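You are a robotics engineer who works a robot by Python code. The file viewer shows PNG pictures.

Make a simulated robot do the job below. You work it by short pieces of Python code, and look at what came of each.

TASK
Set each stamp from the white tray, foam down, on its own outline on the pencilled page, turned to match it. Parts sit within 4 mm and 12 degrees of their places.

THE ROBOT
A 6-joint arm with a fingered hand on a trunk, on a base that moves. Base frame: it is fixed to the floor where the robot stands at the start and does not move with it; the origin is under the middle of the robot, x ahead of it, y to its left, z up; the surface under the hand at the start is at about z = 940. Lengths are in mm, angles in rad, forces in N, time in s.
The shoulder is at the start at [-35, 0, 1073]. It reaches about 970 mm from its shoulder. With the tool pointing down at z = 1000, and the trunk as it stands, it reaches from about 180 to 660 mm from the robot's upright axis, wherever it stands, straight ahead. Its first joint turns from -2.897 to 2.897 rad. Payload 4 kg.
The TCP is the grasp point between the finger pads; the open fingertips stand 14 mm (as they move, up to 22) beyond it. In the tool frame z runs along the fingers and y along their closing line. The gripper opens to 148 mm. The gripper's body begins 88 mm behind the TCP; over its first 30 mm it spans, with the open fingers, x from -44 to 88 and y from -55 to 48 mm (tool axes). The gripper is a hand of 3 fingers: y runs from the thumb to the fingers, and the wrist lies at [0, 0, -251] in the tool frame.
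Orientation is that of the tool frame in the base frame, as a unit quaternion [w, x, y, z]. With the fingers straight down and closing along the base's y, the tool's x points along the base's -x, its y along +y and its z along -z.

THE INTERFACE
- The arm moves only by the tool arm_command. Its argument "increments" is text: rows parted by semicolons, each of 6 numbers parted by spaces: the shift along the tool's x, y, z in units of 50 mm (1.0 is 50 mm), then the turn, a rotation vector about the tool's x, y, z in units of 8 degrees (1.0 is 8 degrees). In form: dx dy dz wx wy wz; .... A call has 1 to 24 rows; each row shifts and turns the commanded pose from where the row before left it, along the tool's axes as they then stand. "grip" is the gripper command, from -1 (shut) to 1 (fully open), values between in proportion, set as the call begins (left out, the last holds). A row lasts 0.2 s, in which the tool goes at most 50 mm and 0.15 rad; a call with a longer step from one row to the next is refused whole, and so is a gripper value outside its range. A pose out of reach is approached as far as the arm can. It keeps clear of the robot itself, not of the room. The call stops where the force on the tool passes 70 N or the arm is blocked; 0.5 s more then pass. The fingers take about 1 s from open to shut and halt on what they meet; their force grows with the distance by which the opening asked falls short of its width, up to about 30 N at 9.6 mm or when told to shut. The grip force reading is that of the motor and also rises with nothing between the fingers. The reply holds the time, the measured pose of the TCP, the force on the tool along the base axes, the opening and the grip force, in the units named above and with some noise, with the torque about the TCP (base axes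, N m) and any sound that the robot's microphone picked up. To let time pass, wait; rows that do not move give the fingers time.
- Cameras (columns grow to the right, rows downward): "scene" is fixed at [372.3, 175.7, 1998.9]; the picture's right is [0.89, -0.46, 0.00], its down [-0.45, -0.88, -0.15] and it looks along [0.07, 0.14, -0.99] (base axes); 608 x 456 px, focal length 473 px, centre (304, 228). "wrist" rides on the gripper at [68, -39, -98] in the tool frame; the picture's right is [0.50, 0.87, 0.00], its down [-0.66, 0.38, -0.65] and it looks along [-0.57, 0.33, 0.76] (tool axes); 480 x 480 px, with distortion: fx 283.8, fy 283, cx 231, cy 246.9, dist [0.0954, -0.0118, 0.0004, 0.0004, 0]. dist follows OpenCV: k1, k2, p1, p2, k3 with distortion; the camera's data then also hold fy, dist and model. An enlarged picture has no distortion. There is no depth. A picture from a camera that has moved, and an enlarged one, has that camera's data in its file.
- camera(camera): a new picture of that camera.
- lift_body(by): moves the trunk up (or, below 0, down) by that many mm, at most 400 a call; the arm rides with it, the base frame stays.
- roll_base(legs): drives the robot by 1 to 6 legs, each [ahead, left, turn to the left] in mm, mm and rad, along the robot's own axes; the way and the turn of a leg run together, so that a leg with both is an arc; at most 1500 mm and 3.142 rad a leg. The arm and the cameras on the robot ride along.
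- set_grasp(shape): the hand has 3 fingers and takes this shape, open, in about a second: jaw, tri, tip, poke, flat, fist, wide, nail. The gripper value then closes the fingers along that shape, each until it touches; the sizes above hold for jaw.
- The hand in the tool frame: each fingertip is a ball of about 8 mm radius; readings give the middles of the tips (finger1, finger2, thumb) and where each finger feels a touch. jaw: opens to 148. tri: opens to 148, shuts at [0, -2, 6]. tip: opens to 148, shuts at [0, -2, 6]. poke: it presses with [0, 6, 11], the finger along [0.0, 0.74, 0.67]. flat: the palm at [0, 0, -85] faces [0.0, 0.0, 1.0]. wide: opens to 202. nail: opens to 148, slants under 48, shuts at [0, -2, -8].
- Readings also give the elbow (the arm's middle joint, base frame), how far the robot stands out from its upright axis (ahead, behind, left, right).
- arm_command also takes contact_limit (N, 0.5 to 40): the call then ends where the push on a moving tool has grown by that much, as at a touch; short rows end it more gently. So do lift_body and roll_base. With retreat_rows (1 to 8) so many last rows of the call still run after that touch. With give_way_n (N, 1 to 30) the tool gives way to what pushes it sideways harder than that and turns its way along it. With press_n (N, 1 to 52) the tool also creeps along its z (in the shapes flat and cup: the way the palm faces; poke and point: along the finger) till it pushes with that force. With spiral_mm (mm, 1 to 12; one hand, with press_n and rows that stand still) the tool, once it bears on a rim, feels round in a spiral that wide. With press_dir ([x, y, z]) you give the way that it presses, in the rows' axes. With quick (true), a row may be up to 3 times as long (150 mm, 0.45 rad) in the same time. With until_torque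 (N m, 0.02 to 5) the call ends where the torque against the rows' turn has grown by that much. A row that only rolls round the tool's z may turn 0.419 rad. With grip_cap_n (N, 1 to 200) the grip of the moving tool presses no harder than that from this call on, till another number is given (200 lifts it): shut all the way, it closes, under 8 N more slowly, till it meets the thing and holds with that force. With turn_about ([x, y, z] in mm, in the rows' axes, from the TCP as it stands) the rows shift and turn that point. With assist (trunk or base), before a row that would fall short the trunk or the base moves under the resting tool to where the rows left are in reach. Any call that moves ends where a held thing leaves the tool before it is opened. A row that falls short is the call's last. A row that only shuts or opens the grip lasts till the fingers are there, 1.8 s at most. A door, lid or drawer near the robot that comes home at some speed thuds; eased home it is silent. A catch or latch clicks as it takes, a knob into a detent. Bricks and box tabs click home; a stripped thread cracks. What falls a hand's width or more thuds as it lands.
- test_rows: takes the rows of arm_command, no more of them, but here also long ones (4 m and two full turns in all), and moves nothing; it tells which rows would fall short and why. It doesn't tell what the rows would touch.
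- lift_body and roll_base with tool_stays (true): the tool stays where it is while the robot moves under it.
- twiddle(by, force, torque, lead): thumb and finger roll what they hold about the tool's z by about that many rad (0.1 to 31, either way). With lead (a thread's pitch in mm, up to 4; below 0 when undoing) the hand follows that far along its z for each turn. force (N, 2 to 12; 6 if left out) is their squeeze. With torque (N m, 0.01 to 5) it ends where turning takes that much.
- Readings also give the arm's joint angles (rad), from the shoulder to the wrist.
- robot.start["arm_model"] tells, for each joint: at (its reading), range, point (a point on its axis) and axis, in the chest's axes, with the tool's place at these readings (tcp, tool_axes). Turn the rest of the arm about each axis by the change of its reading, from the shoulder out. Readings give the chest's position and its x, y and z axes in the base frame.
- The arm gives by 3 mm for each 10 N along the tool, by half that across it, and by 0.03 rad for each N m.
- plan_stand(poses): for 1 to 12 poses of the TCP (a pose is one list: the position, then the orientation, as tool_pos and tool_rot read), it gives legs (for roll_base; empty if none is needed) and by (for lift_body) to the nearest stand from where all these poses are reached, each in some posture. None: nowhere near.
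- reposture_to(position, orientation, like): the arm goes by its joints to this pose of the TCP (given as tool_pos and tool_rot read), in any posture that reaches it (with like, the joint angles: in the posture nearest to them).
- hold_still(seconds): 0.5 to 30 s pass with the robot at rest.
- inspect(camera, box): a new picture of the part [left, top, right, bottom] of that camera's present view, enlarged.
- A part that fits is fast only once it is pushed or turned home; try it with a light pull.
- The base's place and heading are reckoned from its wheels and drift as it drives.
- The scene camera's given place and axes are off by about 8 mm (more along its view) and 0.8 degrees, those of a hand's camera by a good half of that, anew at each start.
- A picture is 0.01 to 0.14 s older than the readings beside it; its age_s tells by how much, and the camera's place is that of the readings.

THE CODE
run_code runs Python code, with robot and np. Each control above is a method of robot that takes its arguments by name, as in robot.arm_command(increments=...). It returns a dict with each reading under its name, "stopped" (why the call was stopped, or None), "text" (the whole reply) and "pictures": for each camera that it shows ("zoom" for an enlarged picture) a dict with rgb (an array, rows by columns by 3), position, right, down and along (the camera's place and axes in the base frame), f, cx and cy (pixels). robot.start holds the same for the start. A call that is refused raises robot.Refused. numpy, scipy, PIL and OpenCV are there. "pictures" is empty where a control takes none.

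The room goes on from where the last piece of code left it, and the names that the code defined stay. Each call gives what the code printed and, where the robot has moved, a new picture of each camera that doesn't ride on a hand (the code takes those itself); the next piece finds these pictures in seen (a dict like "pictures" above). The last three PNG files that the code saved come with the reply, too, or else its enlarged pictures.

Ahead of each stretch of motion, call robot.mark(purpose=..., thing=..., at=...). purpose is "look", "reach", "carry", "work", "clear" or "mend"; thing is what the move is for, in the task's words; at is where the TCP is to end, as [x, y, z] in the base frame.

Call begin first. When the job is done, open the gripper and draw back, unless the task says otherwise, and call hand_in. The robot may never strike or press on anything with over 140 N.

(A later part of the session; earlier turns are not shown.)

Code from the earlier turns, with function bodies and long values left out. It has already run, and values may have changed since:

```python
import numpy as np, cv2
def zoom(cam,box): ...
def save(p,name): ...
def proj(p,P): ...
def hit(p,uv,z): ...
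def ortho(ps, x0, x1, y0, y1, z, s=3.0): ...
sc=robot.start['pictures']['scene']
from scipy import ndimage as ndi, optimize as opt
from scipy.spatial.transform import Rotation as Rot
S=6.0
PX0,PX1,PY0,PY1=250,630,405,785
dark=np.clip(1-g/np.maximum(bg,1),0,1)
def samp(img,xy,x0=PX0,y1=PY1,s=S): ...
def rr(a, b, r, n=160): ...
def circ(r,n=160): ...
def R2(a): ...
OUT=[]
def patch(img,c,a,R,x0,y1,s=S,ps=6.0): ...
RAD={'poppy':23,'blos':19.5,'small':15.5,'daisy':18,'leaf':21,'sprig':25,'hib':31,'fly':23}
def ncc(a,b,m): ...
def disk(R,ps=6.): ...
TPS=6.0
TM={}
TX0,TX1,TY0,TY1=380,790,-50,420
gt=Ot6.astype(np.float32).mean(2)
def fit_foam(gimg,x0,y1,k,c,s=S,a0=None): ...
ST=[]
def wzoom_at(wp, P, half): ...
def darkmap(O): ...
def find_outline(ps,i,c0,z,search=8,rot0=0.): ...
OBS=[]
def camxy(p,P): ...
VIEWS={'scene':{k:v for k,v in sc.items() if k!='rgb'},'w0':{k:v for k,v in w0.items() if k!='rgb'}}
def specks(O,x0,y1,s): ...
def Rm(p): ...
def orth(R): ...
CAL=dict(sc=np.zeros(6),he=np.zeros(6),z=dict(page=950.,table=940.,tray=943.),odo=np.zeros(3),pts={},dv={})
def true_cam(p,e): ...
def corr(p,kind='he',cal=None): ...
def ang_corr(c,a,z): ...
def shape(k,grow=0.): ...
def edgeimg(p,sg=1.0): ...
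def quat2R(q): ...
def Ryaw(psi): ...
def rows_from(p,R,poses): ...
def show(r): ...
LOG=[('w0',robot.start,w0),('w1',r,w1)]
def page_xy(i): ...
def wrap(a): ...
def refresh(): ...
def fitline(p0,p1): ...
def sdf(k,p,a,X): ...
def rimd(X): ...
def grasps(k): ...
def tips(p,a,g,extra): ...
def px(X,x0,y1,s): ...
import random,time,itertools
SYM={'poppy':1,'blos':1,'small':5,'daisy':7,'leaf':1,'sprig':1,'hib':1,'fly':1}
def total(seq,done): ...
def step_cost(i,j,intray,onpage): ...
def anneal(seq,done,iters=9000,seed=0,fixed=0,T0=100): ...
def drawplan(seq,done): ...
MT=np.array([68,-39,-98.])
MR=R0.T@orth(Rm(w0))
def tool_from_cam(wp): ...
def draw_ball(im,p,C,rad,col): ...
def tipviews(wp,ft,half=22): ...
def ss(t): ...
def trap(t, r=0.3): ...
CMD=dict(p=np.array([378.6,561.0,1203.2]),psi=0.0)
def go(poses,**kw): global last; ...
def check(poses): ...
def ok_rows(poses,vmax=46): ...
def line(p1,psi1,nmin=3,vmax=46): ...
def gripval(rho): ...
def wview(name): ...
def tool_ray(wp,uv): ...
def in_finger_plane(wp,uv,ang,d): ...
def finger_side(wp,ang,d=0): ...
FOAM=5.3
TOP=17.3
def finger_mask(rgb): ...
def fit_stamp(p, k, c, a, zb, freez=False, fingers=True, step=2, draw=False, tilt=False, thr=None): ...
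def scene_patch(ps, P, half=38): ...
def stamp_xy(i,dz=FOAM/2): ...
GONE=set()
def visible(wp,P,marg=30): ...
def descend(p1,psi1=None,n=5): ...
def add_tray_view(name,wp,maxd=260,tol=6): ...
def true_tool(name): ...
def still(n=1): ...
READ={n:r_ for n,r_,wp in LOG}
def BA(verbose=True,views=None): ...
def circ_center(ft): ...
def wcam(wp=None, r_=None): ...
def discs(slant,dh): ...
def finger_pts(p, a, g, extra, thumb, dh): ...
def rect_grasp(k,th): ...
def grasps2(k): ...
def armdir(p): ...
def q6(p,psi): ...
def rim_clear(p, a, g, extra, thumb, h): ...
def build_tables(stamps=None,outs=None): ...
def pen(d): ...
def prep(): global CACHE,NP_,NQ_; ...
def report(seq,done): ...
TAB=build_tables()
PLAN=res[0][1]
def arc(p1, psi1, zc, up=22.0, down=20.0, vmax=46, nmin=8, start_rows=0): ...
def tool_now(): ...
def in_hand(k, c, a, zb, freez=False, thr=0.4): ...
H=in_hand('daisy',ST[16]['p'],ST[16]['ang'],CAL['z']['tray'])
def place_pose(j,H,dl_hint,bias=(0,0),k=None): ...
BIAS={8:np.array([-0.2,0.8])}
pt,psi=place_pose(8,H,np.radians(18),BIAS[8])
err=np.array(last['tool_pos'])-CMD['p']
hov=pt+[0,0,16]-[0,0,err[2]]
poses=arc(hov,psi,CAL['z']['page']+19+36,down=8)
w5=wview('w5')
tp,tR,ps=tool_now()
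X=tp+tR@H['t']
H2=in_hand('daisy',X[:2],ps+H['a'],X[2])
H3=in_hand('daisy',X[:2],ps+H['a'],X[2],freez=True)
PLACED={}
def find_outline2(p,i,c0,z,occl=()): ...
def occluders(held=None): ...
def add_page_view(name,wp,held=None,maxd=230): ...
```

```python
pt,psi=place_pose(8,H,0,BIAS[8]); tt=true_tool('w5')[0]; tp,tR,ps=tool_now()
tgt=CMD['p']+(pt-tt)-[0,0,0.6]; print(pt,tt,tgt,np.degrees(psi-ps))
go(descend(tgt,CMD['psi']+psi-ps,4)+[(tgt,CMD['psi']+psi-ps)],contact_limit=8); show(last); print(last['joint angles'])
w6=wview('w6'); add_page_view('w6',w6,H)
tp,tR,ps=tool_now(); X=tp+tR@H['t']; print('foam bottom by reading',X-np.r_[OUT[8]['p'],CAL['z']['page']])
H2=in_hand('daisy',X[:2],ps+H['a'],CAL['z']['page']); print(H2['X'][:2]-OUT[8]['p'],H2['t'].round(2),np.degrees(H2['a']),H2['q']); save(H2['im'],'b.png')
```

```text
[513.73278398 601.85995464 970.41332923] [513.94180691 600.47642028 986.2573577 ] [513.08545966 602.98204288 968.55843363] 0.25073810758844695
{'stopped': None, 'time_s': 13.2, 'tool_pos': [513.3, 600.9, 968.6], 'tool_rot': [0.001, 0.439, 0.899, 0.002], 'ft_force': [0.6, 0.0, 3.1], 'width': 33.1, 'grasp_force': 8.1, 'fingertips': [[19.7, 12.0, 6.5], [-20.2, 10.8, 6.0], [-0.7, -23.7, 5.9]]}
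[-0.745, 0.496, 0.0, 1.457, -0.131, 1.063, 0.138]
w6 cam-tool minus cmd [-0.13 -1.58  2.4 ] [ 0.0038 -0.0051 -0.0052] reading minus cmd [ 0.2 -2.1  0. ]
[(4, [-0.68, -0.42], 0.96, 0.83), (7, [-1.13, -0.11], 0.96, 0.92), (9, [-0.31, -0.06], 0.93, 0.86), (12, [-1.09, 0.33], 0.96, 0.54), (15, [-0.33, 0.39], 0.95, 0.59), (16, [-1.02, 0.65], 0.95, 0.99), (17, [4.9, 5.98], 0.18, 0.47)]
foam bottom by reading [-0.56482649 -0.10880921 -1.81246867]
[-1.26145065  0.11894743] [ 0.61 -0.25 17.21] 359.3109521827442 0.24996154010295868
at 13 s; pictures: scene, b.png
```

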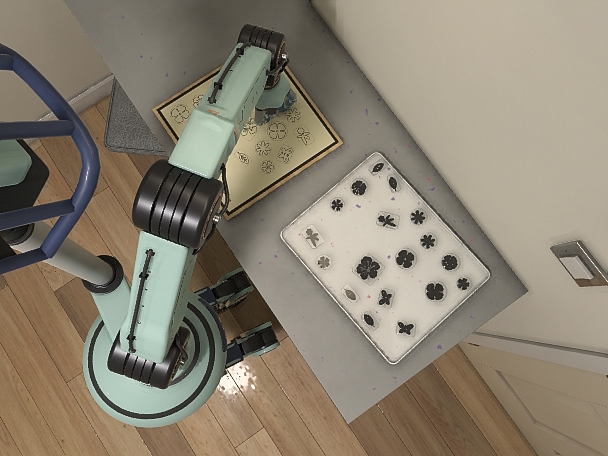

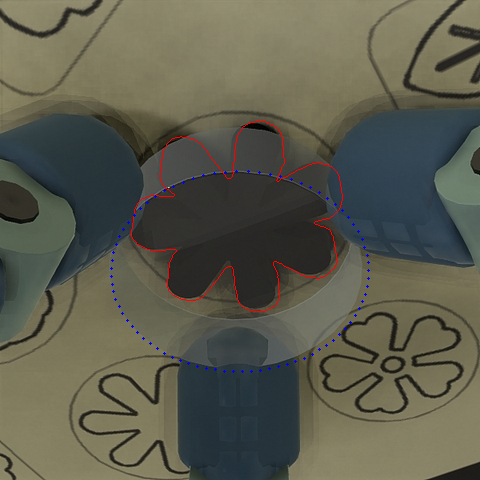

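```python
def rise(h=32,wait=2):
    p0=CMD['p'].copy(); return still(wait)+[(p0+[0,0,h*u],CMD['psi']) for u in (0.2,0.65,1.0)]
robot.mark(purpose='clear',thing='daisy stamp',at=[float(v) for v in CMD['p']+[0,0,32]])
go(rise(),grip=gripval(26.5+2.5)); show(last)
w7=wview('w7'); PLACED[8]=np.r_[OUT[8]['p'],H2['ang']]
got=add_page_view('w7',w7)
H2=in_hand('daisy',OUT[8]['p'],H2['ang'],CAL['z']['page']); print(H2['X'][:2]-OUT[8]['p'],np.degrees(wrap((H2['ang']-OUT[8]['ang'])*7)/7),H2['q']); save(H2['im'],'b.png')
BA(); save(w7,'w.png'); save(H2['im'],'b.png')
```

```text
{'stopped': None, 'time_s': 15.4, 'tool_pos': [512.1, 601.5, 1000.4], 'tool_rot': [0.001, 0.439, 0.899, 0.002], 'ft_force': [0.1, 0.4, 0.6], 'width': 41.6, 'grasp_force': 0.1, 'fingertips': [[25.1, 14.1, 6.4], [-24.6, 13.8, 5.7], [-0.3, -29.6, 6.5]]}
w7 cam-tool minus cmd [-1.73 -1.29  2.48] [ 0.0046 -0.0051 -0.005 ] reading minus cmd [-1.  -1.5 -0.2]
[(4, [0.23, 0.42], 0.97, 1.0), (7, [0.04, 0.61], 0.98, 0.8), (9, [0.4, 0.54], 0.95, 0.87), (12, [0.1, 0.74], 0.97, 0.9), (15, [0.44, 0.75], 0.97, 1.0), (16, [0.14, 0.88], 0.97, 0.83), (17, [0.32, 0.78], 0.59, 0.56)]
[-0.32080093  0.66794374] -0.7840309937774192 0.16479705274105072
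scene [-1.1358 -0.6786  4.4925  0.0043  0.0076  0.0017]
he [ 0.3186 -1.7878  1.5366  0.0039  0.0011  0.0091] [0.3868 0.4475 0.4595 0.0009 0.0015 0.0015] in tool [0.46 0.1  2.33]
z [951.27 940.31 944.34] [0.64 0.67 0.66] pt sd [0.64 0.58]
w0 42 rms 0.16 true-cam [-0.4714 -0.6513 -1.5349  0.     -0.0008 -0.    ] true-read [ 0.11  0.15 -0.08]
w1 19 rms 0.15 true-cam [ 1.1718  0.701  -1.7649 -0.0019 -0.0004 -0.    ] true-read [-0.06  0.34  0.38]
w2 12 rms 0.25 true-cam [ 0.5712  0.0238 -2.3599 -0.0007  0.0017 -0.0007] true-read [ 0.18 -0.14  0.16]
w3 8 rms 0.36 true-cam [ 1.7211  0.0622  0.4414  0.0007  0.001  -0.0004] true-read [-0.2  -0.26 -0.27]
w5 5 rms 0.23 true-cam [-0.2388 -0.7386 -0.9056 -0.0009  0.0026  0.0011] true-read [-0.65  0.18  0.78]
w6 6 rms 0.24 true-cam [ 0.6567 -0.0649 -1.5988 -0.0008  0.0008  0.    ] true-read [0.24 0.36 0.73]
w7 6 rms 0.12 true-cam [ 0.4177 -0.4293 -2.2132 -0.0015  0.0012 -0.0002] true-read [-0.45 -0.4   0.37]
at 15 s; pictures: scene, w.png, b.png
```

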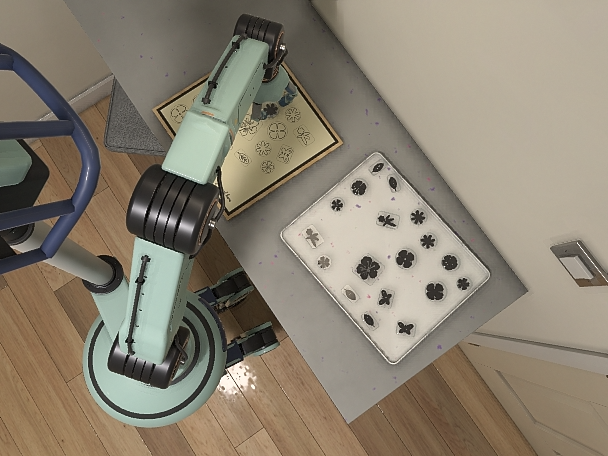

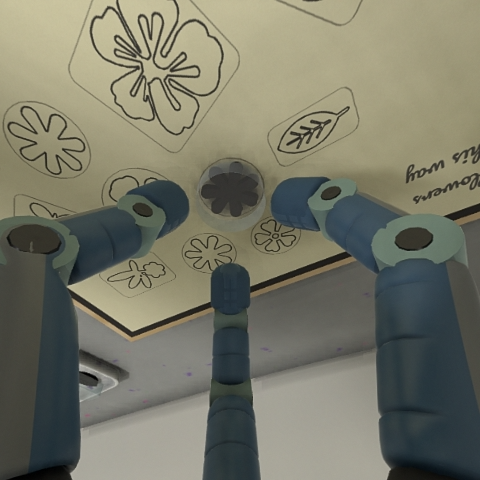

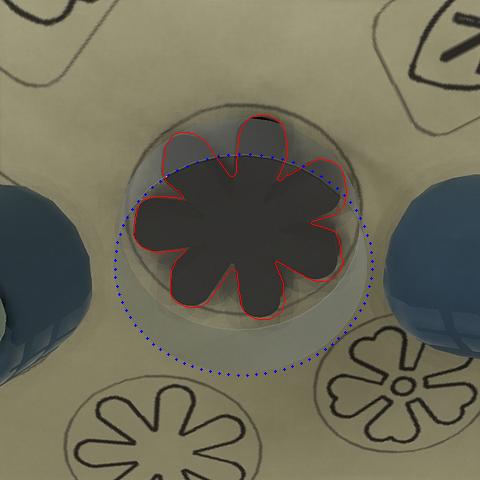

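```python
AM=robot.start['arm_model']; JJ=[0,1,3,4,5,6]
CH_P=np.array([48.6,231.8,1077.9]); CH_R=orth(np.array([[0.9857,-0.002,-0.1686],[0.002,1.0,0.0],[0.1686,-0.0003,0.9857]]).T)
CH_R=orth(np.array(READ['w2']['chest axes']).T); print(CH_R.round(4))
def fk(q):
    p=np.array(AM['tcp'],float); R=orth(np.array(AM['tool_axes']).T)
    for j in JJ[::-1]:
        ax=np.array(AM['axis'][j]); Q=Rot.from_rotvec(ax/np.linalg.norm(ax)*(q[j]-AM['at'][j])).as_matrix(); c=np.array(AM['point'][j]); p=c+Q@(p-c); R=Q@R
    return CH_P+CH_R@p,CH_R@R
def ik(p,R,q0):
    def f(x):
        q=np.zeros(7); q[JJ]=x; p2,R2_=fk(q); return np.r_[p2-p,Rot.from_matrix(R2_@R.T).as_rotvec()*300]
    q=np.zeros(7); q[JJ]=opt.least_squares(f,np.array(q0)[JJ]).x; return q
for n in ('w1','w2','w3','w5','w6','w7'):
    r_=READ[n]; p,R=fk(r_['joint angles']); tp,tR=true_tool(n)
    print(n,r_['joint angles'],'fk-true',(p-tp).round(1),Rot.from_matrix(R@tR.T).as_rotvec().round(4),'fk-cam',(p-tool_from_cam(VIEWS[n])[0]).round(1))
```

```text
[[ 0.9857  0.002   0.1686]
 [-0.002   1.     -0.0003]
 [-0.1686 -0.      0.9857]]
w1 [-0.962, 0.056, 0.0, 1.47, -0.14, 1.52, -0.607] fk-true [-2.  -1.6 -0.1] [-0.0005 -0.0001 -0.0014] fk-cam [-0.7 -1.1 -1.9]
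w2 [-0.047, 0.173, 0.0, 1.805, -0.007, 0.99, -0.302] fk-true [-1.2  0.5 -0.1] [-0.0004  0.0016  0.0004] fk-cam [-0.8  0.4 -2.5]
w3 [-0.052, 0.232, 0.0, 1.852, -0.01, 0.885, -0.293] fk-true [-1.7 -0.  -0.1] [-0.0005  0.0029 -0.0017] fk-cam [-0.1  0.1  0.2]
w5 [-0.747, 0.476, 0.0, 1.436, -0.129, 1.103, 0.134] fk-true [-1.1  0.5  0.9] [ 0.0011 -0.0005 -0.0001] fk-cam [-1.5 -0.2 -0.2]
w6 [-0.745, 0.496, 0.0, 1.457, -0.131, 1.063, 0.138] fk-true [-1.2  0.8 -0.5] [-0.0003  0.0014 -0.0004] fk-cam [-0.7  0.7 -2.1]
w7 [-0.754, 0.459, 0.0, 1.422, -0.127, 1.133, 0.136] fk-true [-1.1  1.2  0.9] [ 0.0017 -0.0005  0.0004] fk-cam [-0.8  0.6 -1.4]
at 15 s; pictures: none, as the robot has not moved
```

```python
CH_P=CH_P+[1.3,-0.3,-0.2]
cm={'w2':([553.44,252.74,1003.59],-70),'w3':([552.40,255.88,962.01],-70),'w5':([513.29,601.60,985.0],-52.03),'w6':([513.09,602.98,968.56],-51.78),'w7':([513.09,602.98,1000.56],-51.78)}
for n,(p,a) in cm.items():
    q=np.array(READ[n]['joint angles']); qc=ik(np.array(p),Ryaw(np.radians(a)),q); print(n,((q-qc)*1000)[JJ].round(1),(true_tool(n)[0]-p).round(1),Rot.from_matrix(true_tool(n)[1]@Ryaw(np.radians(a)).T).as_rotvec().round(4))
```

```text
w2 [ 3.9 -8.1  6.5  3.1 -2.7 -6.7] [-1.5 -1.5  2.1] [ 0.0026 -0.0057  0.0008]
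w3 [ 5.3 -2.2 -0.9  2.3 -0.2 -6.3] [ 1.2 -1.7  1.6] [ 0.0016 -0.0061  0.0014]
w5 [ 1.6 -4.9  2.5 -0.4 -2.7 -0.7] [ 0.7 -1.   1.2] [ 0.0019 -0.0034 -0.0008]
w6 [ 2.2 -4.   6.3 -0.1 -6.6  3.8] [ 0.5 -1.7  0.8] [ 0.0031 -0.0044 -0.0052]
w7 [ -0.   -9.5  13.7   0.  -10.7   5.3] [-1.4 -1.9  0.2] [ 0.0031 -0.0038 -0.0052]
at 15 s; pictures: none, as the robot has not moved
```

```python
DONE=[(16,8)]
OUT[8]['real']=OUT[8]['p']+[-0.5,0.1]
DH=3.0; EX_PLACE=2.2
def dp_plan(seq,done,psi0,verbose=True,K=60):
    intray=np.ones(19,bool);onpage=np.zeros(19,bool)
    for i,j in done: intray[i]=False;onpage[j]=True
    prev=[(0.,psi0,[])]
    for i,j in seq:
        c,dp,dq=step_cost(i,j,intray,onpage); idx=np.argsort(c)[:K]; cur=[]
        pc=np.array([p[0] for p in prev]); pp=np.array([p[1] for p in prev])
        for b in idx:
            g,dl,th,psi=TAB[i,j]['opts'][b]; d=np.abs(psi-pp); t=pc+1.0*(psi-pp+0.3)**2+np.where(d>2.5,50,0); m=t.argmin()
            cur.append((t[m]+c[b],psi+dl,prev[m][2]+[dict(i=i,j=j,g=g,dl=dl,th=th,psi=psi,dp=dp[b],dq=dq[b],rim=TAB[i,j]['RP'][b],c=c[b],turn=psi-pp[m])]))
        prev=cur; intray[i]=False;onpage[j]=True
    best=min(prev,key=lambda t:t[0])
    if verbose:
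        for s in best[2]: print(s['i'],s['j'],ST[s['i']]['kind'],'th',round(np.degrees(s['g'][0])),'thumb',s['th'],'reachturn',round(np.degrees(s['turn'])),'psi',round(np.degrees(s['psi'])),'turn',round(np.degrees(s['dl'])),'tray %.1f rim %.1f page %.1f cost %.1f'%(s['dp'],s['rim'],s['dq'],s['c']))
    return best[0],best[2]
TAB=build_tables(); prep()
rest=[t for t in PLAN if t not in DONE]; res=[]
for sd in range(14):
    b=anneal(rest,DONE,50000,sd); res.append((dp_plan(b[1],DONE,CMD['psi'],False)[0],b[0],b[1]))
res.sort(key=lambda t:t[0]); print([(round(a),round(b)) for a,b,c in res])
# polish the order for least hand turning
rnd=random.Random(1); cur=res[0][2]; cc=res[0][0]; base=total(cur,DONE)
for it in range(3000):
    s=list(cur); s.insert(rnd.randrange(len(s)),s.pop(rnd.randrange(len(s))))
    if total(s,DONE)>base+2: continue
    c2=dp_plan(s,DONE,CMD['psi'],False,K=25)[0]
    if c2<=cc: cur,cc=s,c2
PLAN=cur; cc,STEPS=dp_plan(PLAN,DONE,CMD['psi']); print(cc)
```

```text
[(329, 307), (358, 307), (358, 307), (358, 307), (358, 307), (358, 307), (358, 307), (358, 307), (358, 307), (358, 307), (358, 307), (358, 307), (358, 307), (360, 307)]
11 5 blos th 24 thumb 0 reachturn -42 psi -94 turn -58 tray 6.3 rim 6.3 page 99.0 cost 3.8
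1 2 leaf th 145 thumb 1 reachturn -44 psi -196 turn 161 tray 0.6 rim 0.7 page 99.0 cost 47.6
4 6 sprig th 90 thumb 1 reachturn -16 psi -51 turn 15 tray 24.3 rim 7.2 page 12.9 cost 0.1
2 4 leaf th 95 thumb 1 reachturn -3 psi -39 turn -8 tray 5.8 rim 1.6 page 19.4 cost 7.2
0 14 leaf th 200 thumb 2 reachturn -45 psi -92 turn -84 tray 99.0 rim 1.0 page 99.0 cost 19.5
18 15 daisy th 21 thumb 0 reachturn 22 psi -154 turn 31 tray 7.5 rim 18.6 page 6.8 cost 0.7
3 3 leaf th 200 thumb 1 reachturn 0 psi -123 turn 133 tray 3.2 rim -3.6 page 5.6 cost 131.7
12 1 blos th 87 thumb 1 reachturn -43 psi -32 turn -31 tray 7.2 rim 12.9 page 5.8 cost 1.5
13 18 small th 105 thumb 1 reachturn -57 psi -120 turn 0 tray 99.0 rim 6.5 page 3.7 cost 2.0
10 13 poppy th 63 thumb 2 reachturn -66 psi -186 turn 184 tray 6.8 rim 21.2 page 13.0 cost 13.4
15 10 small th 39 thumb 1 reachturn -43 psi -45 turn 47 tray 99.0 rim 6.2 page 9.7 cost 0.8
8 9 hib th 30 thumb 2 reachturn 23 psi 24 turn 4 tray 5.8 rim 46.0 page 4.1 cost 2.5
14 7 small th 6 thumb 1 reachturn -63 psi -35 turn 35 tray 99.0 rim 4.8 page 4.7 cost 1.2
9 0 poppy th 84 thumb 1 reachturn -37 psi -37 turn -29 tray 31.0 rim 79.6 page 5.7 cost 1.4
17 12 daisy th 30 thumb 2 reachturn -12 psi -78 turn -26 tray 11.7 rim 11.3 page -0.5 cost 48.2
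5 16 sprig th 155 thumb 0 reachturn 37 psi -67 turn -41 tray 99.0 rim 60.9 page 4.9 cost 3.1
6 11 fly th 10 thumb 1 reachturn 15 psi -93 turn 48 tray 19.0 rim 45.6 page 4.4 cost 4.1
7 17 fly th 5 thumb 2 reachturn -17 psi -62 turn -101 tray 99.0 rim 10.8 page 1.4 cost 18.9
312.9879924462002
at 15 s; pictures: none, as the robot has not moved
```

```python
NAME={'poppy':'four-petal flower stamp','blos':'five-petal blossom stamp','small':'small flower stamp','daisy':'daisy stamp','leaf':'leaf stamp','sprig':'sprig stamp','hib':'hibiscus stamp','fly':'butterfly stamp'}
ERR={'tray':np.array([0.,-1.5,1.8]),'page':np.array([0.,-1.4,0.8])}; NV=[8]
def newview():
    n='w%d'%NV[0]; NV[0]+=1; wp=robot.camera(camera='wrist')['pictures']['wrist']; LOG.append((n,last,wp)); return n,wp
def grasp_pose(s,h=13.2):
    st=ST[s['i']]; return np.r_[st['p']+R2(st['ang'])@s['g'][1],CAL['z']['tray']+h+6]
def reach(s,extra=4.5,h=13.2,hover=0.,shift=(0,0)):
    tgt=grasp_pose(s,h)+np.r_[shift,0]; p1=tgt-ERR['tray']+[0,0,hover]
    poses=arc(p1,s['psi'],max(CMD['p'][2]+8,1008),up=0,down=max(24-hover,4)); t=check(poses); assert t.startswith('every'),t
    robot.mark(purpose='reach',thing=NAME[ST[s['i']]['kind']],at=[float(v) for v in tgt])
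    go(poses,grip=gripval(s['g'][2]+extra+0.4)); assert last['stopped'] is None
    tp,tR,ps=tool_now(); e=tp-tgt-[0,0,hover]
    print('reach rows',len(poses),'err',e.round(1),'yaw',np.degrees(ps-s['psi']).round(1),'read-cmd',(tp-CMD['p']).round(1),'F',last['ft_force'],'tips',np.linalg.norm(np.array(last['fingertips'])[:,:2],axis=1).round(1),last.get('touch'))
    return e
def look_stamp(s):
    st=ST[s['i']]; Hh=in_hand(st['kind'],st['p'],st['ang'],CAL['z']['tray']); Hh['k']=st['kind']
    print('stamp minus map',(Hh['X'][:2]-st['p']).round(2),np.degrees(Hh['ang']-st['ang']).round(1),'in tool',Hh['t'].round(2),'q',round(Hh['q'],2)); return Hh
def close(s,cap=8):
    go(still(1),grip=-1,grip_cap_n=cap)
    print('closed: width',last['width'],'force',last['grasp_force'],'F',last['ft_force'],'tips',last['fingertips'],'touch',last.get('touch'))
    return look_stamp(s)
s=STEPS[0]; e=reach(s); H0=look_stamp(s)
assert np.linalg.norm(e[:2])<3 and abs(e[2])<2.5
H=close(s); save(np.hstack([H0['im'],H['im']]),'a.png')
st=ST[s['i']]
for m in range(5):
    Hm=in_hand('blos',H['X'][:2],H['ang']+m*2*np.pi/5,CAL['z']['tray']); print(m,round(Hm['q'],4))
save(np.hstack([H0['im'],H['im']]),'a.png')
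```

```text
reach rows 11 err [ 0.4  1.7 -4. ] yaw -0.2 read-cmd [ 0.4  0.2 -2.2] F [0.4, 0.1, 0.5] tips [33.  33.1 31.4] None
stamp minus map [1.08 1.2 ] 0.3 in tool [-0.46  0.8  15.16] q 0.17
Traceback (most recent call last):
  File "code45", line 24, in <module>
    assert np.linalg.norm(e[:2])<3 and abs(e[2])<2.5
           ^^^^^^^^^^^^^^^^^^^^^^^^^^^^^^^^^^^^^^^^^
AssertionError
at 18 s; pictures: scene, 198_zoom.png
```

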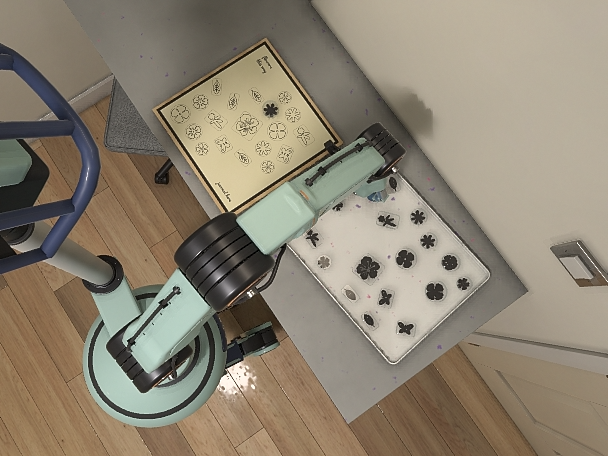

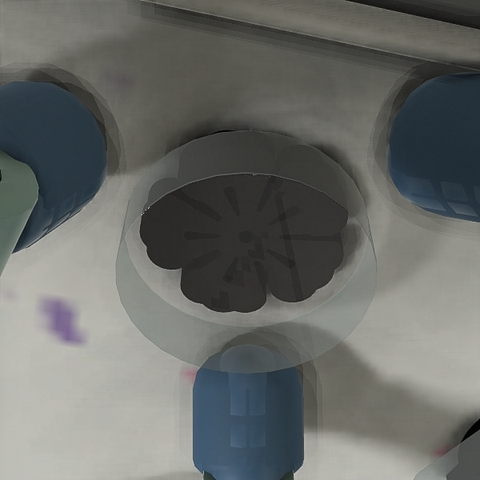

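```python
print(last['text']); n,wp=newview(); add_tray_view(n,wcam(wp)); VIEWS[n]={k:v for k,v in wp.items() if k!='rgb'}; BA()
tt,tR=true_tool(n); print(CMD,tt-CMD['p'],Rot.from_matrix(tR@Ryaw(CMD['psi']).T).as_rotvec().round(4))
q=np.array(last['joint angles']); print(((q-ik(CMD['p'],Ryaw(CMD['psi']),q))*1000)[JJ].round(1),fk(q)[0]-tt)
r=robot.test_rows(increments='0 0 0 0 0 0'); print(r['text']); tp,tR,ps=tool_now(); print([ (tp+tR@np.array(f)).round(1) for f in last['fingertips']]); print([(CMD['p']+Ryaw(CMD['psi'])@np.array(f)).round(1) for f in last['fingertips']])
r=robot.test_rows(increments='4 0 0 0 0 0'); print(r['text']); r=robot.test_rows(increments='0 -4 0 0 0 0'); print(r['text'])
save(wp,'w.png')
```

```text
time_s: 18.0
tool_pos: [608.9, 347.2, 959.5]
tool_rot: [-0.002, 0.732, 0.681, 0.0]
ft_force: [0.4, 0.1, 0.5]
ft_torque: [0.0, 0.0, 0.02]
width: 49.5
grasp_force: 0.0
shape: jaw
fingertips: [[28.5, 16.7, 6.2], [-28.6, 16.6, 6.0], [0.0, -31.4, 5.0]]
joint angles: [-0.229, 0.398, 0.0, 1.593, -0.042, 0.99, 0.314]
elbow: [305.7, 269.5, 1370.8]
joints allow a turn about the tool's z of: [2.618, -3.316]
trunk travel left (down, up): [-225.0, 92.0]
robot x, y, heading: [116.0, 231.5, 0.001]
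stands out: [546.0, 302.0, 353.0, 260.0]
chest position: [48.7, 231.9, 1077.9]
chest axes: [[0.9857, -0.002, -0.1687], [0.002, 1.0, 0.0], [0.1687, -0.0003, 0.9857]]
[(1, [1.82, -1.23], 0.17), (11, [0.26, -0.51], 0.18), ('s', [1.53, -0.05]), ('s', [1.04, 0.35]), ('s', [0.47, -0.05]), ('s', [1.01, -0.1]), ('s', [0.69, -0.41]), ('s', [0.53, 0.21])]
scene [-1.0225 -0.8715  4.3384  0.0042  0.0076  0.0014]
he [ 0.2333 -1.7449  1.5777  0.0039  0.0015  0.0087] [0.3752 0.4427 0.4559 0.0009 0.0014 0.0015] in tool [0.37 0.05 2.33]
z [951.3  940.39 944.31] [0.62 0.65 0.63] pt sd [0.64 0.58]
w0 42 rms 0.16 true-cam [-0.4835 -0.6519 -1.5062  0.     -0.0009 -0.    ] true-read [ 0.11  0.15 -0.04]
w1 19 rms 0.15 true-cam [ 1.1559  0.6719 -1.7253 -0.0019 -0.0006 -0.0003] true-read [-0.05  0.29  0.42]
w2 12 rms 0.26 true-cam [ 0.7187  0.0544 -2.2824 -0.0004  0.0016 -0.0008] true-read [ 0.33 -0.09  0.23]
w3 8 rms 0.37 true-cam [ 1.8788  0.1108  0.4334  0.0007  0.0009 -0.0005] true-read [-0.04 -0.22 -0.27]
w5 5 rms 0.23 true-cam [-0.1961 -0.6956 -0.8629 -0.0009  0.0025  0.0008] true-read [-0.61  0.21  0.83]
w6 6 rms 0.24 true-cam [ 0.6999 -0.0206 -1.5569 -0.0008  0.0007 -0.0002] true-read [0.29 0.39 0.78]
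w7 6 rms 0.13 true-cam [ 0.4591 -0.3885 -2.1697 -0.0014  0.0011 -0.0005] true-read [-0.41 -0.37  0.42]
w8 8 rms 0.44 true-cam [ 1.1877 -0.4105 -2.1307  0.001   0.0029 -0.0004] true-read [-0.85 -0.07  0.09]
{'p': array([608.54946887, 347.01911978, 961.73910188]), 'psi': np.float64(-1.6398627976233535)} [-0.49827838  0.11124514 -2.15068823] [ 0.003   0.002  -0.0008]
[ 1.2  2.5  4.7  3.8 -3.1 -5.2] [-0.97612727 -0.15849639 -0.65571436]
every row is in reach
fingertips at the last pose, as now bent (base frame): [[628.0, 374.0, 956.0], [623.0, 317.0, 956.0], [577.0, 349.0, 956.0]]
[array([627.6, 374.4, 953.3]), array([623.4, 317.5, 953.4]), array([577.6, 349.5, 954.6])]
[array([627.2, 374.3, 955.5]), array([623.1, 317.3, 955.7]), array([577.2, 349.2, 956.7])]
every row is in reach
fingertips at the last pose, as now bent (base frame): [[642.0, 574.0, 956.0], [637.0, 517.0, 956.0], [591.0, 548.0, 956.0]]
every row is in reach
fingertips at the last pose, as now bent (base frame): [[428.0, 388.0, 956.0], [423.0, 332.0, 956.0], [377.0, 363.0, 956.0]]
at 18 s; pictures: scene, w.png
```

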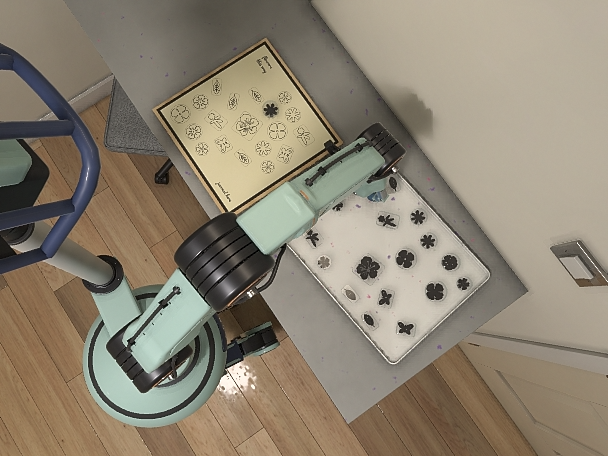

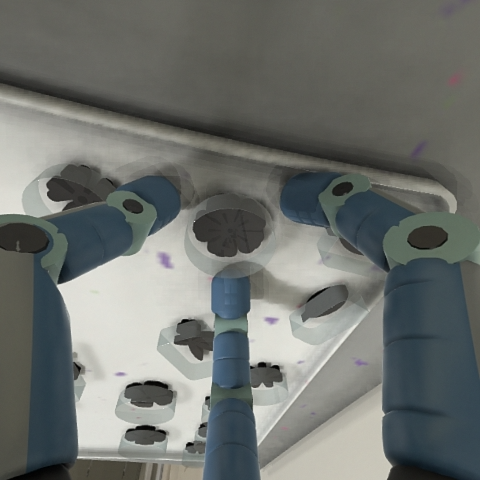

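```python
ERR={'tray':np.array([0.,-0.8,0.]),'page':np.array([0.,-1.2,0.6])}
H=close(s); print(last['tool_pos'])
qs=[]
for m in range(5):
    Hm=in_hand('blos',H['X'][:2],H['ang']+m*2*np.pi/5,CAL['z']['tray']); print(m,round(Hm['q'],4),np.degrees(Hm['ang']-H['ang']).round(1))
save(np.hstack([H0['im'],H['im']]),'a.png')
```

```text
closed: width 36.2 force 8.0 F [-0.3, -0.1, 0.1] tips [[21.6, 13.0, 5.8], [-22.3, 13.8, 5.7], [-0.1, -25.2, 5.9]] touch [[17.8, 10.5, 5.1], [-17.1, 10.0, 5.9], [1.5, -18.6, 4.6]]
stamp minus map [0.91 1.6 ] -1.6 in tool [ 0.02  0.7  15.39] q 0.29
[609.0, 347.1, 959.7]
0 0.3007 -0.1
1 0.3108 72.6
2 0.3119 143.6
3 0.292 216.2
4 0.3037 287.3
at 19 s; pictures: scene, a.png
```

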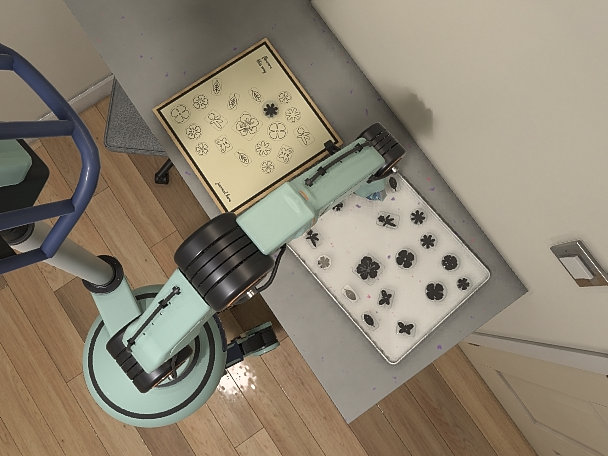

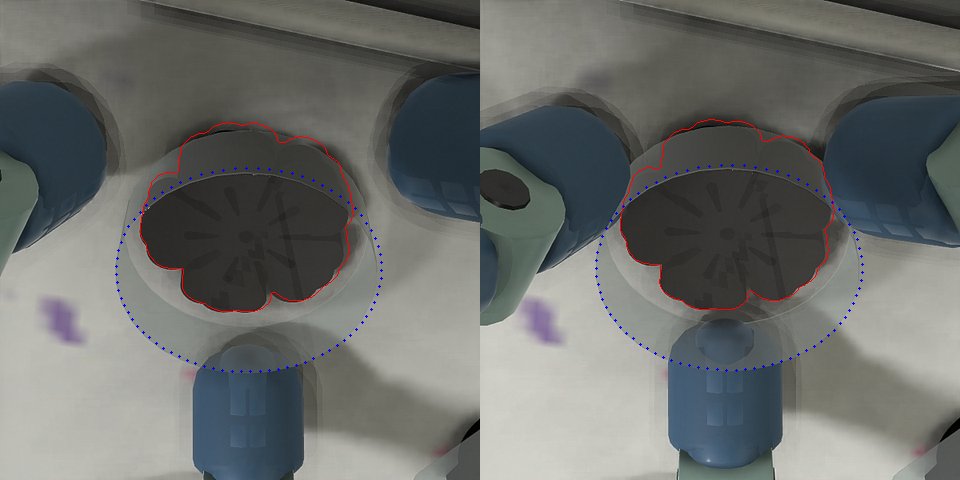

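```python
def polar(img,c,a,x0,y1,R=22):
    t=np.radians(np.arange(0,360,0.25))+a; r_=np.arange(R,0,-0.125)
    return samp(img,c+r_[:,None,None]*np.stack([np.cos(t),np.sin(t)],-1)[None],x0,y1)
rows=[255*(1-polar(dark,OUT[1]['c'],OUT[1]['a'],PX0,PY1)),255*(1-polar(dark,OUT[5]['c'],OUT[5]['a'],PX0,PY1))]
for i in (11,12): rows.append(np.clip((polar(gt,ST[i]['c'],ST[i]['a'],TX0,TY1)-35)*4,0,255))
save(np.vstack(rows).astype(np.uint8),'a.png')
def edge_fit(p,k,c,a,zb,rng=2.0,draw=True):
    g=cv2.GaussianBlur(np.log(p['rgb'].astype(np.float32).mean(2)+15),(0,0),1.0)
    gx=cv2.Sobel(g,cv2.CV_32F,1,0)/8; gy=cv2.Sobel(g,cv2.CV_32F,0,1)/8; ok=(~finger_mask(p['rgb'])).astype(np.float32)
    B=shape(k); 
    # evenly spaced block outline
    Bc=np.vstack([B,B[:1]]); L=np.r_[0,np.cumsum(np.linalg.norm(np.diff(Bc,axis=0),axis=1))]; u=np.arange(0,L[-1],0.7); B=np.c_[np.interp(u,L,Bc[:,0]),np.interp(u,L,Bc[:,1])]
    TB=np.roll(B,-1,0)-np.roll(B,1,0)
    t=TM[k]; cn=max(cv2.findContours((t['sd']>0).astype(np.uint8),cv2.RETR_EXTERNAL,cv2.CHAIN_APPROX_NONE)[0],key=len)[:,0].astype(float)
    cn=ndi.gaussian_filter1d(cn,2,axis=0,mode='wrap')[::4]; F=np.c_[cn[:,0]-t['n'],t['n']-cn[:,1]]/TPS; TF=np.roll(F,-1,0)-np.roll(F,1,0)
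    NF=np.c_[TF[:,1],-TF[:,0]]; NF/=np.linalg.norm(NF,axis=1)[:,None]; sdv=lambda q:ndi.map_coordinates(t['sd'],[t['n']-q[:,1]*TPS,t['n']+q[:,0]*TPS],order=1,mode='nearest')
    NF*=np.sign(sdv(F-NF*.4)-sdv(F+NF*.4))[:,None]; F=F+NF*0.1
    v=(np.r_[c]-p['position'][:2])/(p['position'][2]-zb); vl=R2(a).T@v   # away from camera per mm of depth
    far=NF@vl>0; hF=np.where(far,FOAM,0.)
    free=np.ones(len(F),bool)
    for hh in np.linspace(0,FOAM,6): free&=sdv(F+NF*.5+(hF-hh)[:,None]*vl)<0
    pts=np.vstack([np.c_[B,np.full(len(B),TOP)],np.c_[F,hF][free]]); tan=np.vstack([TB,TF[free]]); wt=np.r_[np.ones(len(B)),np.ones(free.sum())]
    def P3(x,q): return np.c_[q[:,:2]@R2(x[2]).T+x[:2],zb+q[:,2]]
    x0=np.r_[c,a]; uv=proj(p,P3(x0,pts)); tv=proj(p,P3(x0,pts+np.c_[tan,np.zeros(len(tan))]*.1))-uv; nv=np.c_[tv[:,1],-tv[:,0]]; nv/=np.linalg.norm(nv,axis=1)[:,None]
    wt=wt*ndi.map_coordinates(ok,[uv[:,1],uv[:,0]],order=0)
    def score(x):
        uv=proj(p,P3(x,pts))-.5; cc=[uv[:,1],uv[:,0]]
        e=np.abs(ndi.map_coordinates(gx,cc,order=1)*nv[:,0]+ndi.map_coordinates(gy,cc,order=1)*nv[:,1]); return (np.tanh(e/0.03)*wt).sum()/wt.sum()
    cand=[x0+[dx,dy,da] for dx in np.arange(-rng,rng+.01,.33) for dy in np.arange(-rng,rng+.01,.33) for da in np.radians([-3,-1.5,0,1.5,3])]
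    x=max(cand,key=score); x=opt.minimize(lambda x:-score(x),x,method='Nelder-Mead',options=dict(initial_simplex=np.vstack([x,x+np.diag([.2,.2,.01])]),xatol=3e-3,fatol=1e-4)).x
    im=np.clip(p['rgb']*1.4,0,255).astype(np.uint8)
    for q_ in proj(p,P3(x,pts))[wt>0]: cv2.circle(im,(int(q_[0]),int(q_[1])),1,(255,0,0),-1)
    return x,score(x),im
def in_hand(k,c,a,zb,thr=0.4,region=True):
    tp,tR,ps=tool_now(); wp=robot.camera(camera='wrist')['pictures']['wrist']; cw=corr(wcam(wp))
    p=corr(wcam(wzoom_at(cw,np.r_[c,zb+6],RAD[k]+12))); x=np.r_[c,a]
    if region: x,q=fit_stamp(p,k,c,a,zb,thr=thr)
    x2,sc_,im=edge_fit(p,k,x[:2],x[2],zb); X=np.r_[x2[:2],zb]
    return dict(t=tR.T@(X-tp),a=x2[2]-ps,X=X,ang=x2[2],q=sc_,im=im,k=k,d=x2-x)
H=look_stamp(s); print(H['d'],circ_center(last['fingertips'])); save(H['im'],'b.png')
```

```text
stamp minus map [0.82 1.28] -1.4 in tool [-0.31  0.63 15.39] q 0.75
[-0.09489962 -0.32430331  0.00296191] [-0.58798293  0.34068664]
at 19 s; pictures: a.png, b.png
```

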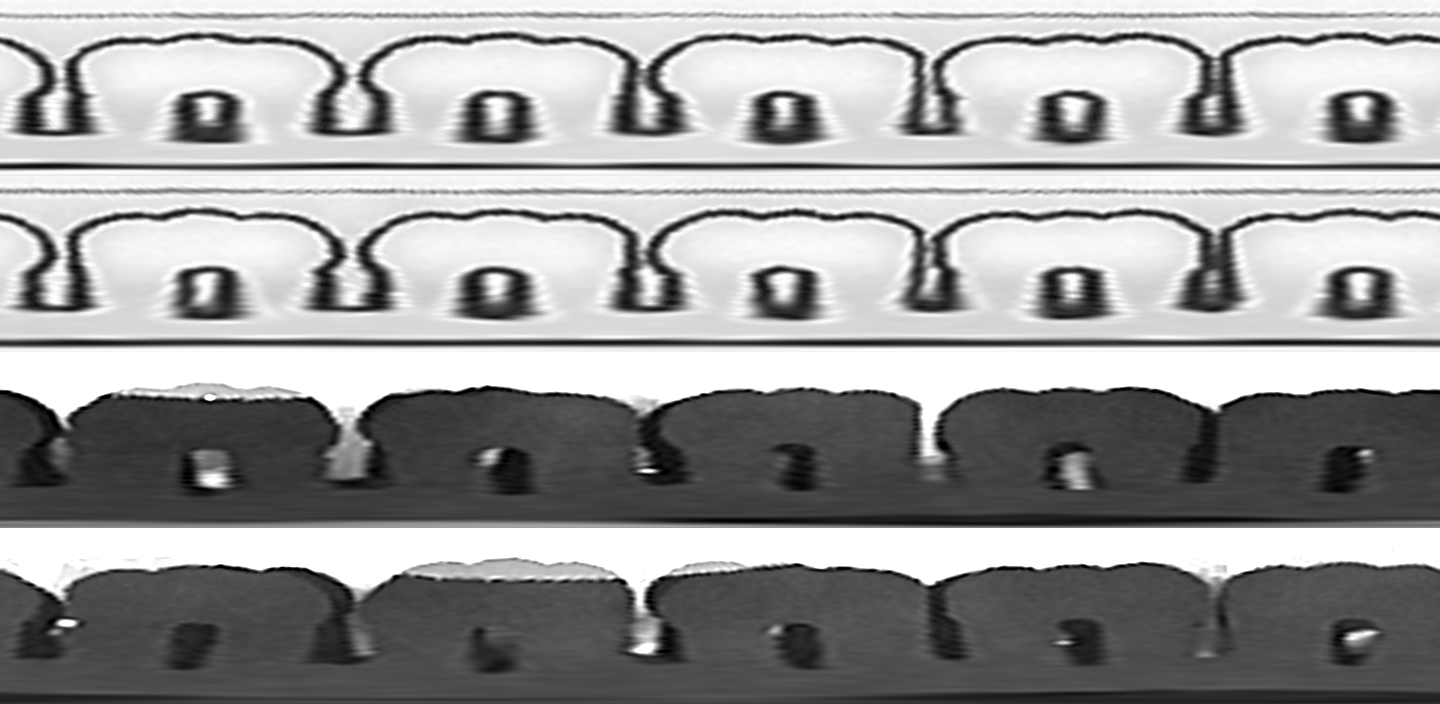

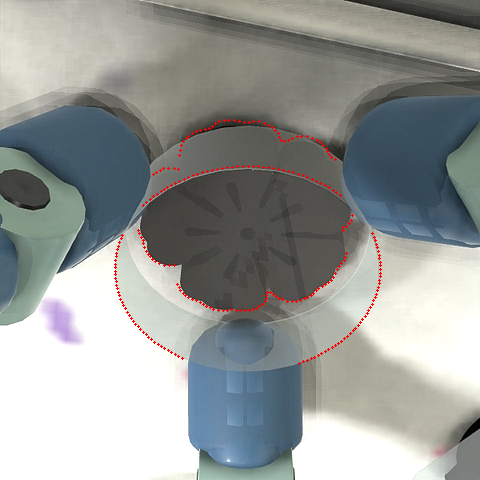

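```python
def pnp(name,wp,held=None,surface='page'):
    # true tool position from nearby outlines, with the reading as prior
    got=add_page_view(name,wp,held); oo=[o for o in OBS if o[0]==name]; tp,tR,ps=tool_now(); he=CAL['he']
    if not oo: return tp,ps
    P=np.array([np.r_[CAL['pts'][o[1]],CAL['z']['page']] for o in oo]); xy=np.array([o[2] for o in oo])
    def f(x):
        R=Rot.from_rotvec(x[3:]).as_matrix()@tR; t=tp+x[:3]+R@MT+R@MR@he[:3]; Rc=R@MR@Rot.from_rotvec(he[3:]).as_matrix(); d=(P-t)@Rc
        return np.r_[((d[:,:2]/d[:,2:]-xy)*d[:,2:]/0.1).ravel(),x[:3]/0.6,x[3:]/0.002]
    x=opt.least_squares(f,np.zeros(6),x_scale=[1,1,1,.003,.003,.003],loss='soft_l1',f_scale=2).x
    return tp+x[:3],ps+x[5]
def carry(s,H,hover=9.):
    j=s['j']; pt,psi=place_pose(j,H,s['dl'],BIAS.get(j,(0,0))); assert abs(q6(pt,psi))<2.9
    zc=CAL['z']['page']+H['t'][2]+36
    poses=arc(pt+[0,0,hover]-ERR['page'],psi,zc,down=max(22-hover,4)); t=check(poses); assert t.startswith('every'),t
    robot.mark(purpose='carry',thing=NAME[H['k']],at=[float(v) for v in pt])
    GONE.add(s['i']); go(poses); assert last['stopped'] is None
    tp,tR,ps=tool_now(); X=tp+tR@H['t']; H2=in_hand(H['k'],X[:2],ps+H['a'],X[2])
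    print('carry rows',len(poses),'read-cmd',(tp-CMD['p']).round(1),'F',last['ft_force'],'width',last['width'],'slip',(H2['t']-H['t']).round(2),np.degrees(H2['a']-H['a']).round(1),'q',round(H2['q'],2))
    return H2
def setdown(s,H,press=0.4):
    j=s['j']; n,wp=newview(); tt,ps=pnp(n,wp,H); pt,psi=place_pose(j,H,0,BIAS.get(j,(0,0)))
    tgt=CMD['p']+(pt-tt)-[0,0,press]; a1=CMD['psi']+psi-ps; print('final move',(tgt-CMD['p']).round(1),np.degrees(psi-ps).round(1)); assert np.linalg.norm((tgt-CMD['p'])[:2])<5
    go(descend(tgt,a1,3)+[(tgt,a1)],contact_limit=9)
    return landed(s,H)
def landed(s,H):
    j=s['j']; n,wp=newview(); tt,ps_=pnp(n,wp,H); tp,tR,ps=tool_now(); X=tp+tR@H['t']; dz=tt[2]-tp[2]
    H3=in_hand(H['k'],X[:2],ps+H['a'],CAL['z']['page']-dz); off=H3['X'][:2]+(tt-tp)[:2]-OUT[j]['p']; per=2*np.pi/SYM[H['k']]
    da=np.degrees(wrap((H3['ang']-OUT[j]['ang'])*SYM[H['k']])/SYM[H['k']])
    print('landed F',last['ft_force'],'foam height',(X[2]+dz-CAL['z']['page']).round(1),'offset',off.round(2),'by hand',(X[:2]+(tt-tp)[:2]-OUT[j]['p']).round(2),'angle',da.round(1),'q',round(H3['q'],2))
    H3['off']=off; H3['da']=da; H3['h']=X[2]+dz-CAL['z']['page']; return H3
def release(s,H3,extra=2.5,shift=(0,0)):
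    j=s['j']; robot.mark(purpose='clear',thing=NAME[H3['k']],at=[float(v) for v in CMD['p']+[0,0,32]])
    p0=CMD['p']+np.r_[shift,0]; poses=[(p0,CMD['psi'])]*2+[(p0+[0,0,32*u],CMD['psi']) for u in (0.2,0.65,1.0)]
    go(poses,grip=gripval(s['g'][2]+extra+0.2)); assert last['stopped'] is None
    PLACED[j]=np.r_[OUT[j]['p']+H3['off'],H3['ang']]; DONE.append((s['i'],j))
    n,wp=newview(); tt,ps_=pnp(n,wp); tp,tR,ps=tool_now(); d=tt-tp
    H4=in_hand(H3['k'],PLACED[j][:2]-d[:2],H3['ang'],CAL['z']['page']-d[2]); off=H4['X'][:2]+d[:2]-OUT[j]['p']
    print('released: offset',off.round(2),'angle',np.degrees(wrap((H4['ang']-OUT[j]['ang'])*SYM[H3['k']])/SYM[H3['k']]).round(1),'q',round(H4['q'],2),'tips',np.linalg.norm(np.array(last['fingertips'])[:,:2],axis=1).round(1))
    PLACED[j]=np.r_[OUT[j]['p']+off,H4['ang']]; OUT[j]['real']=PLACED[j][:2]; return H4
H2=carry(s,H); assert np.linalg.norm(H2['t']-H['t'])<1.5
H3=setdown(s,H2); save(np.hstack([H2['im'],H3['im']]),'a.png')
```

```text
STOPPED stopped in row 10: the held thing left the tool; the commanded pose is now the measured one
Traceback (most recent call last):
  File "code49", line 41, in <module>
    H2=carry(s,H); assert np.linalg.norm(H2['t']-H['t'])<1.5
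  File "code49", line 17, in carry
    GONE.add(s['i']); go(poses); assert last['stopped'] is None
                                        ^^^^^^^^^^^^^^^^^^^^^^^
AssertionError
at 22 s; pictures: scene
```

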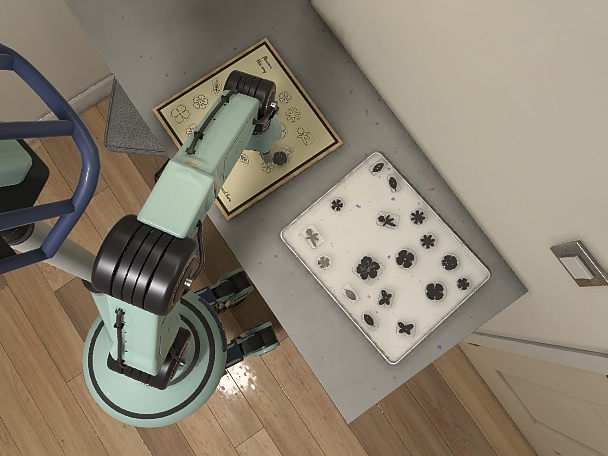

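```python
print(last['text'])
n,wp=newview(); save(wp,'w.png'); z=zoom('scene',[235,115,336,191]); save(z,'a.png')
```

```text
time_s: 21.5
tool_pos: [453.7, 514.4, 1001.8]
tool_rot: [0.002, 0.893, 0.449, 0.002]
ft_force: [-0.3, 0.7, -0.2]
ft_torque: [0.02, 0.0, 0.01]
width: 17.3
grasp_force: 0.0
shape: jaw
fingertips: [[15.6, 8.1, 6.1], [-14.8, 9.0, 6.3], [-1.1, -18.4, 6.4]]
joint angles: [-0.705, 0.208, 0.0, 1.826, -0.138, 0.983, 1.412]
elbow: [226.6, 304.3, 1414.7]
joints allow a turn about the tool's z of: [1.571, -4.363]
trunk travel left (down, up): [-225.0, 92.0]
robot x, y, heading: [114.2, 231.9, 0.003]
stands out: [396.0, 302.0, 393.0, 260.0]
chest position: [50.6, 231.1, 1077.6]
chest axes: [[0.9856, -0.0017, -0.1693], [0.0019, 1.0, 0.0011], [0.1693, -0.0014, 0.9856]]
stopped in row 10: the held thing left the tool; the commanded pose is now the measured one
at 22 s; pictures: w.png, a.png
```

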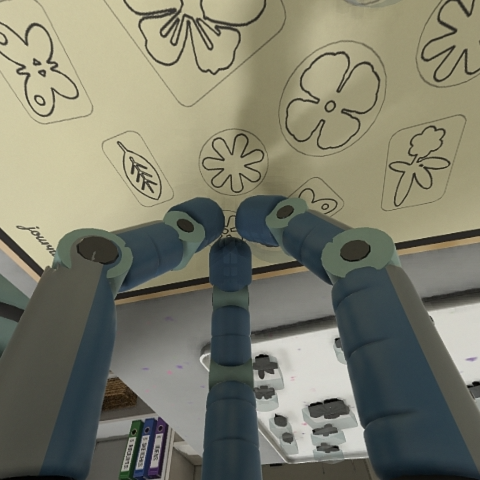

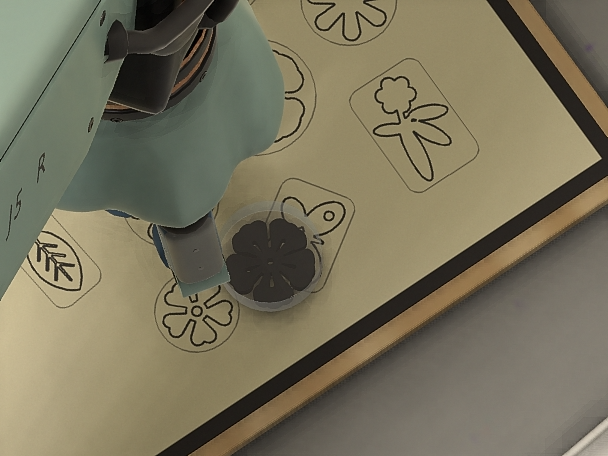

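```python
zp=CAL['z']['page']; cs=corr(sc,'sc')
c0=hit(corr(z,'sc'),[270,260],zp+3)[:2]; print(c0)
def szoom(P,half=50.67):
    uv=proj(corr(sc,'sc'),np.array(P,float)); return corr(zoom('scene',[uv[0]-half,uv[1]-half*.75,uv[0]+half,uv[1]+half*.75]),'sc')
def crop(p,P,n=110):
    uv=proj(p,np.array(P,float)).astype(int); q=dict(p); x0,y0=max(uv[0]-n,0),max(uv[1]-n,0); q['rgb']=p['rgb'][y0:uv[1]+n,x0:uv[0]+n]; q['cx']=p['cx']-x0; q['cy']=p['cy']-y0; return q
p=szoom(np.r_[c0,zp]); pc=crop(p,np.r_[c0,zp])
O=ortho([p],c0[0]-40,c0[0]+40,c0[1]-40,c0[1]+40,zp+FOAM,S); gO=O.astype(np.float32).mean(2)
res=fit_foam(gO,c0[0]-40,c0[1]+40,'blos',c0); print([(r[1][:2].round(1).tolist(),round(np.degrees(r[1][2])),round(r[0],3)) for r in res])
x=res[0][1]
rows=[255*(1-polar(dark,OUT[1]['c'],OUT[1]['a'],PX0,PY1)),np.clip((polar(gO,x[:2],x[2],c0[0]-40,c0[1]+40)-35)*5,0,255)]
save(np.vstack(rows).astype(np.uint8),'a.png')
x2,sc_,im=edge_fit(pc,'blos',x[:2],x[2],zp); print(x2,sc_); save(np.hstack([cv2.resize(im,None,fx=3,fy=3),cv2.resize(np.clip(pc['rgb']*1.4,0,255).astype(np.uint8),None,fx=3,fy=3,interpolation=cv2.INTER_CUBIC)]),'b.png')
def tray_check(ids=None):
    zt=CAL['z']['tray']; out=[]
    for i,s_ in enumerate(ST):
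        if i in GONE or (ids is not None and i not in ids): continue
        P=np.r_[s_['p'],zt]; pc=crop(szoom(P),P); x,q=fit_stamp(pc,s_['kind'],s_['p'],s_['ang'],zt,fingers=False,step=1,thr=0.4); out.append((i,(x[:2]-s_['p']).round(1).tolist(),round(float(np.degrees(x[2]-s_['ang'])),1),round(q,2)))
    print(out)
tray_check([0,1,13,4,5])
save(np.hstack([cv2.resize(im,None,fx=3,fy=3),cv2.resize(np.clip(pc['rgb']*1.4,0,255).astype(np.uint8),None,fx=3,fy=3,interpolation=cv2.INTER_CUBIC)]),'b.png')
```

```text
[479.89520166 488.19937315]
[([479.8, 486.9], 267, 0.887), ([479.4, 486.9], 51, 0.883), ([479.4, 486.6], 123, 0.881), ([479.6, 487.1], 339, 0.88), ([479.6, 486.7], 195, 0.875)]
[480.09517447 487.33988861   4.64940691] 0.755106716041264
[(0, [0.1, 0.1], 0.4, 0.09), (1, [-0.0, -0.0], 0.1, 0.11), (4, [0.2, 0.1], 0.1, 0.12), (5, [0.1, -0.0], 0.0, 0.1), (13, [0.2, 0.1], 0.1, 0.13)]
at 22 s; pictures: a.png, b.png
```

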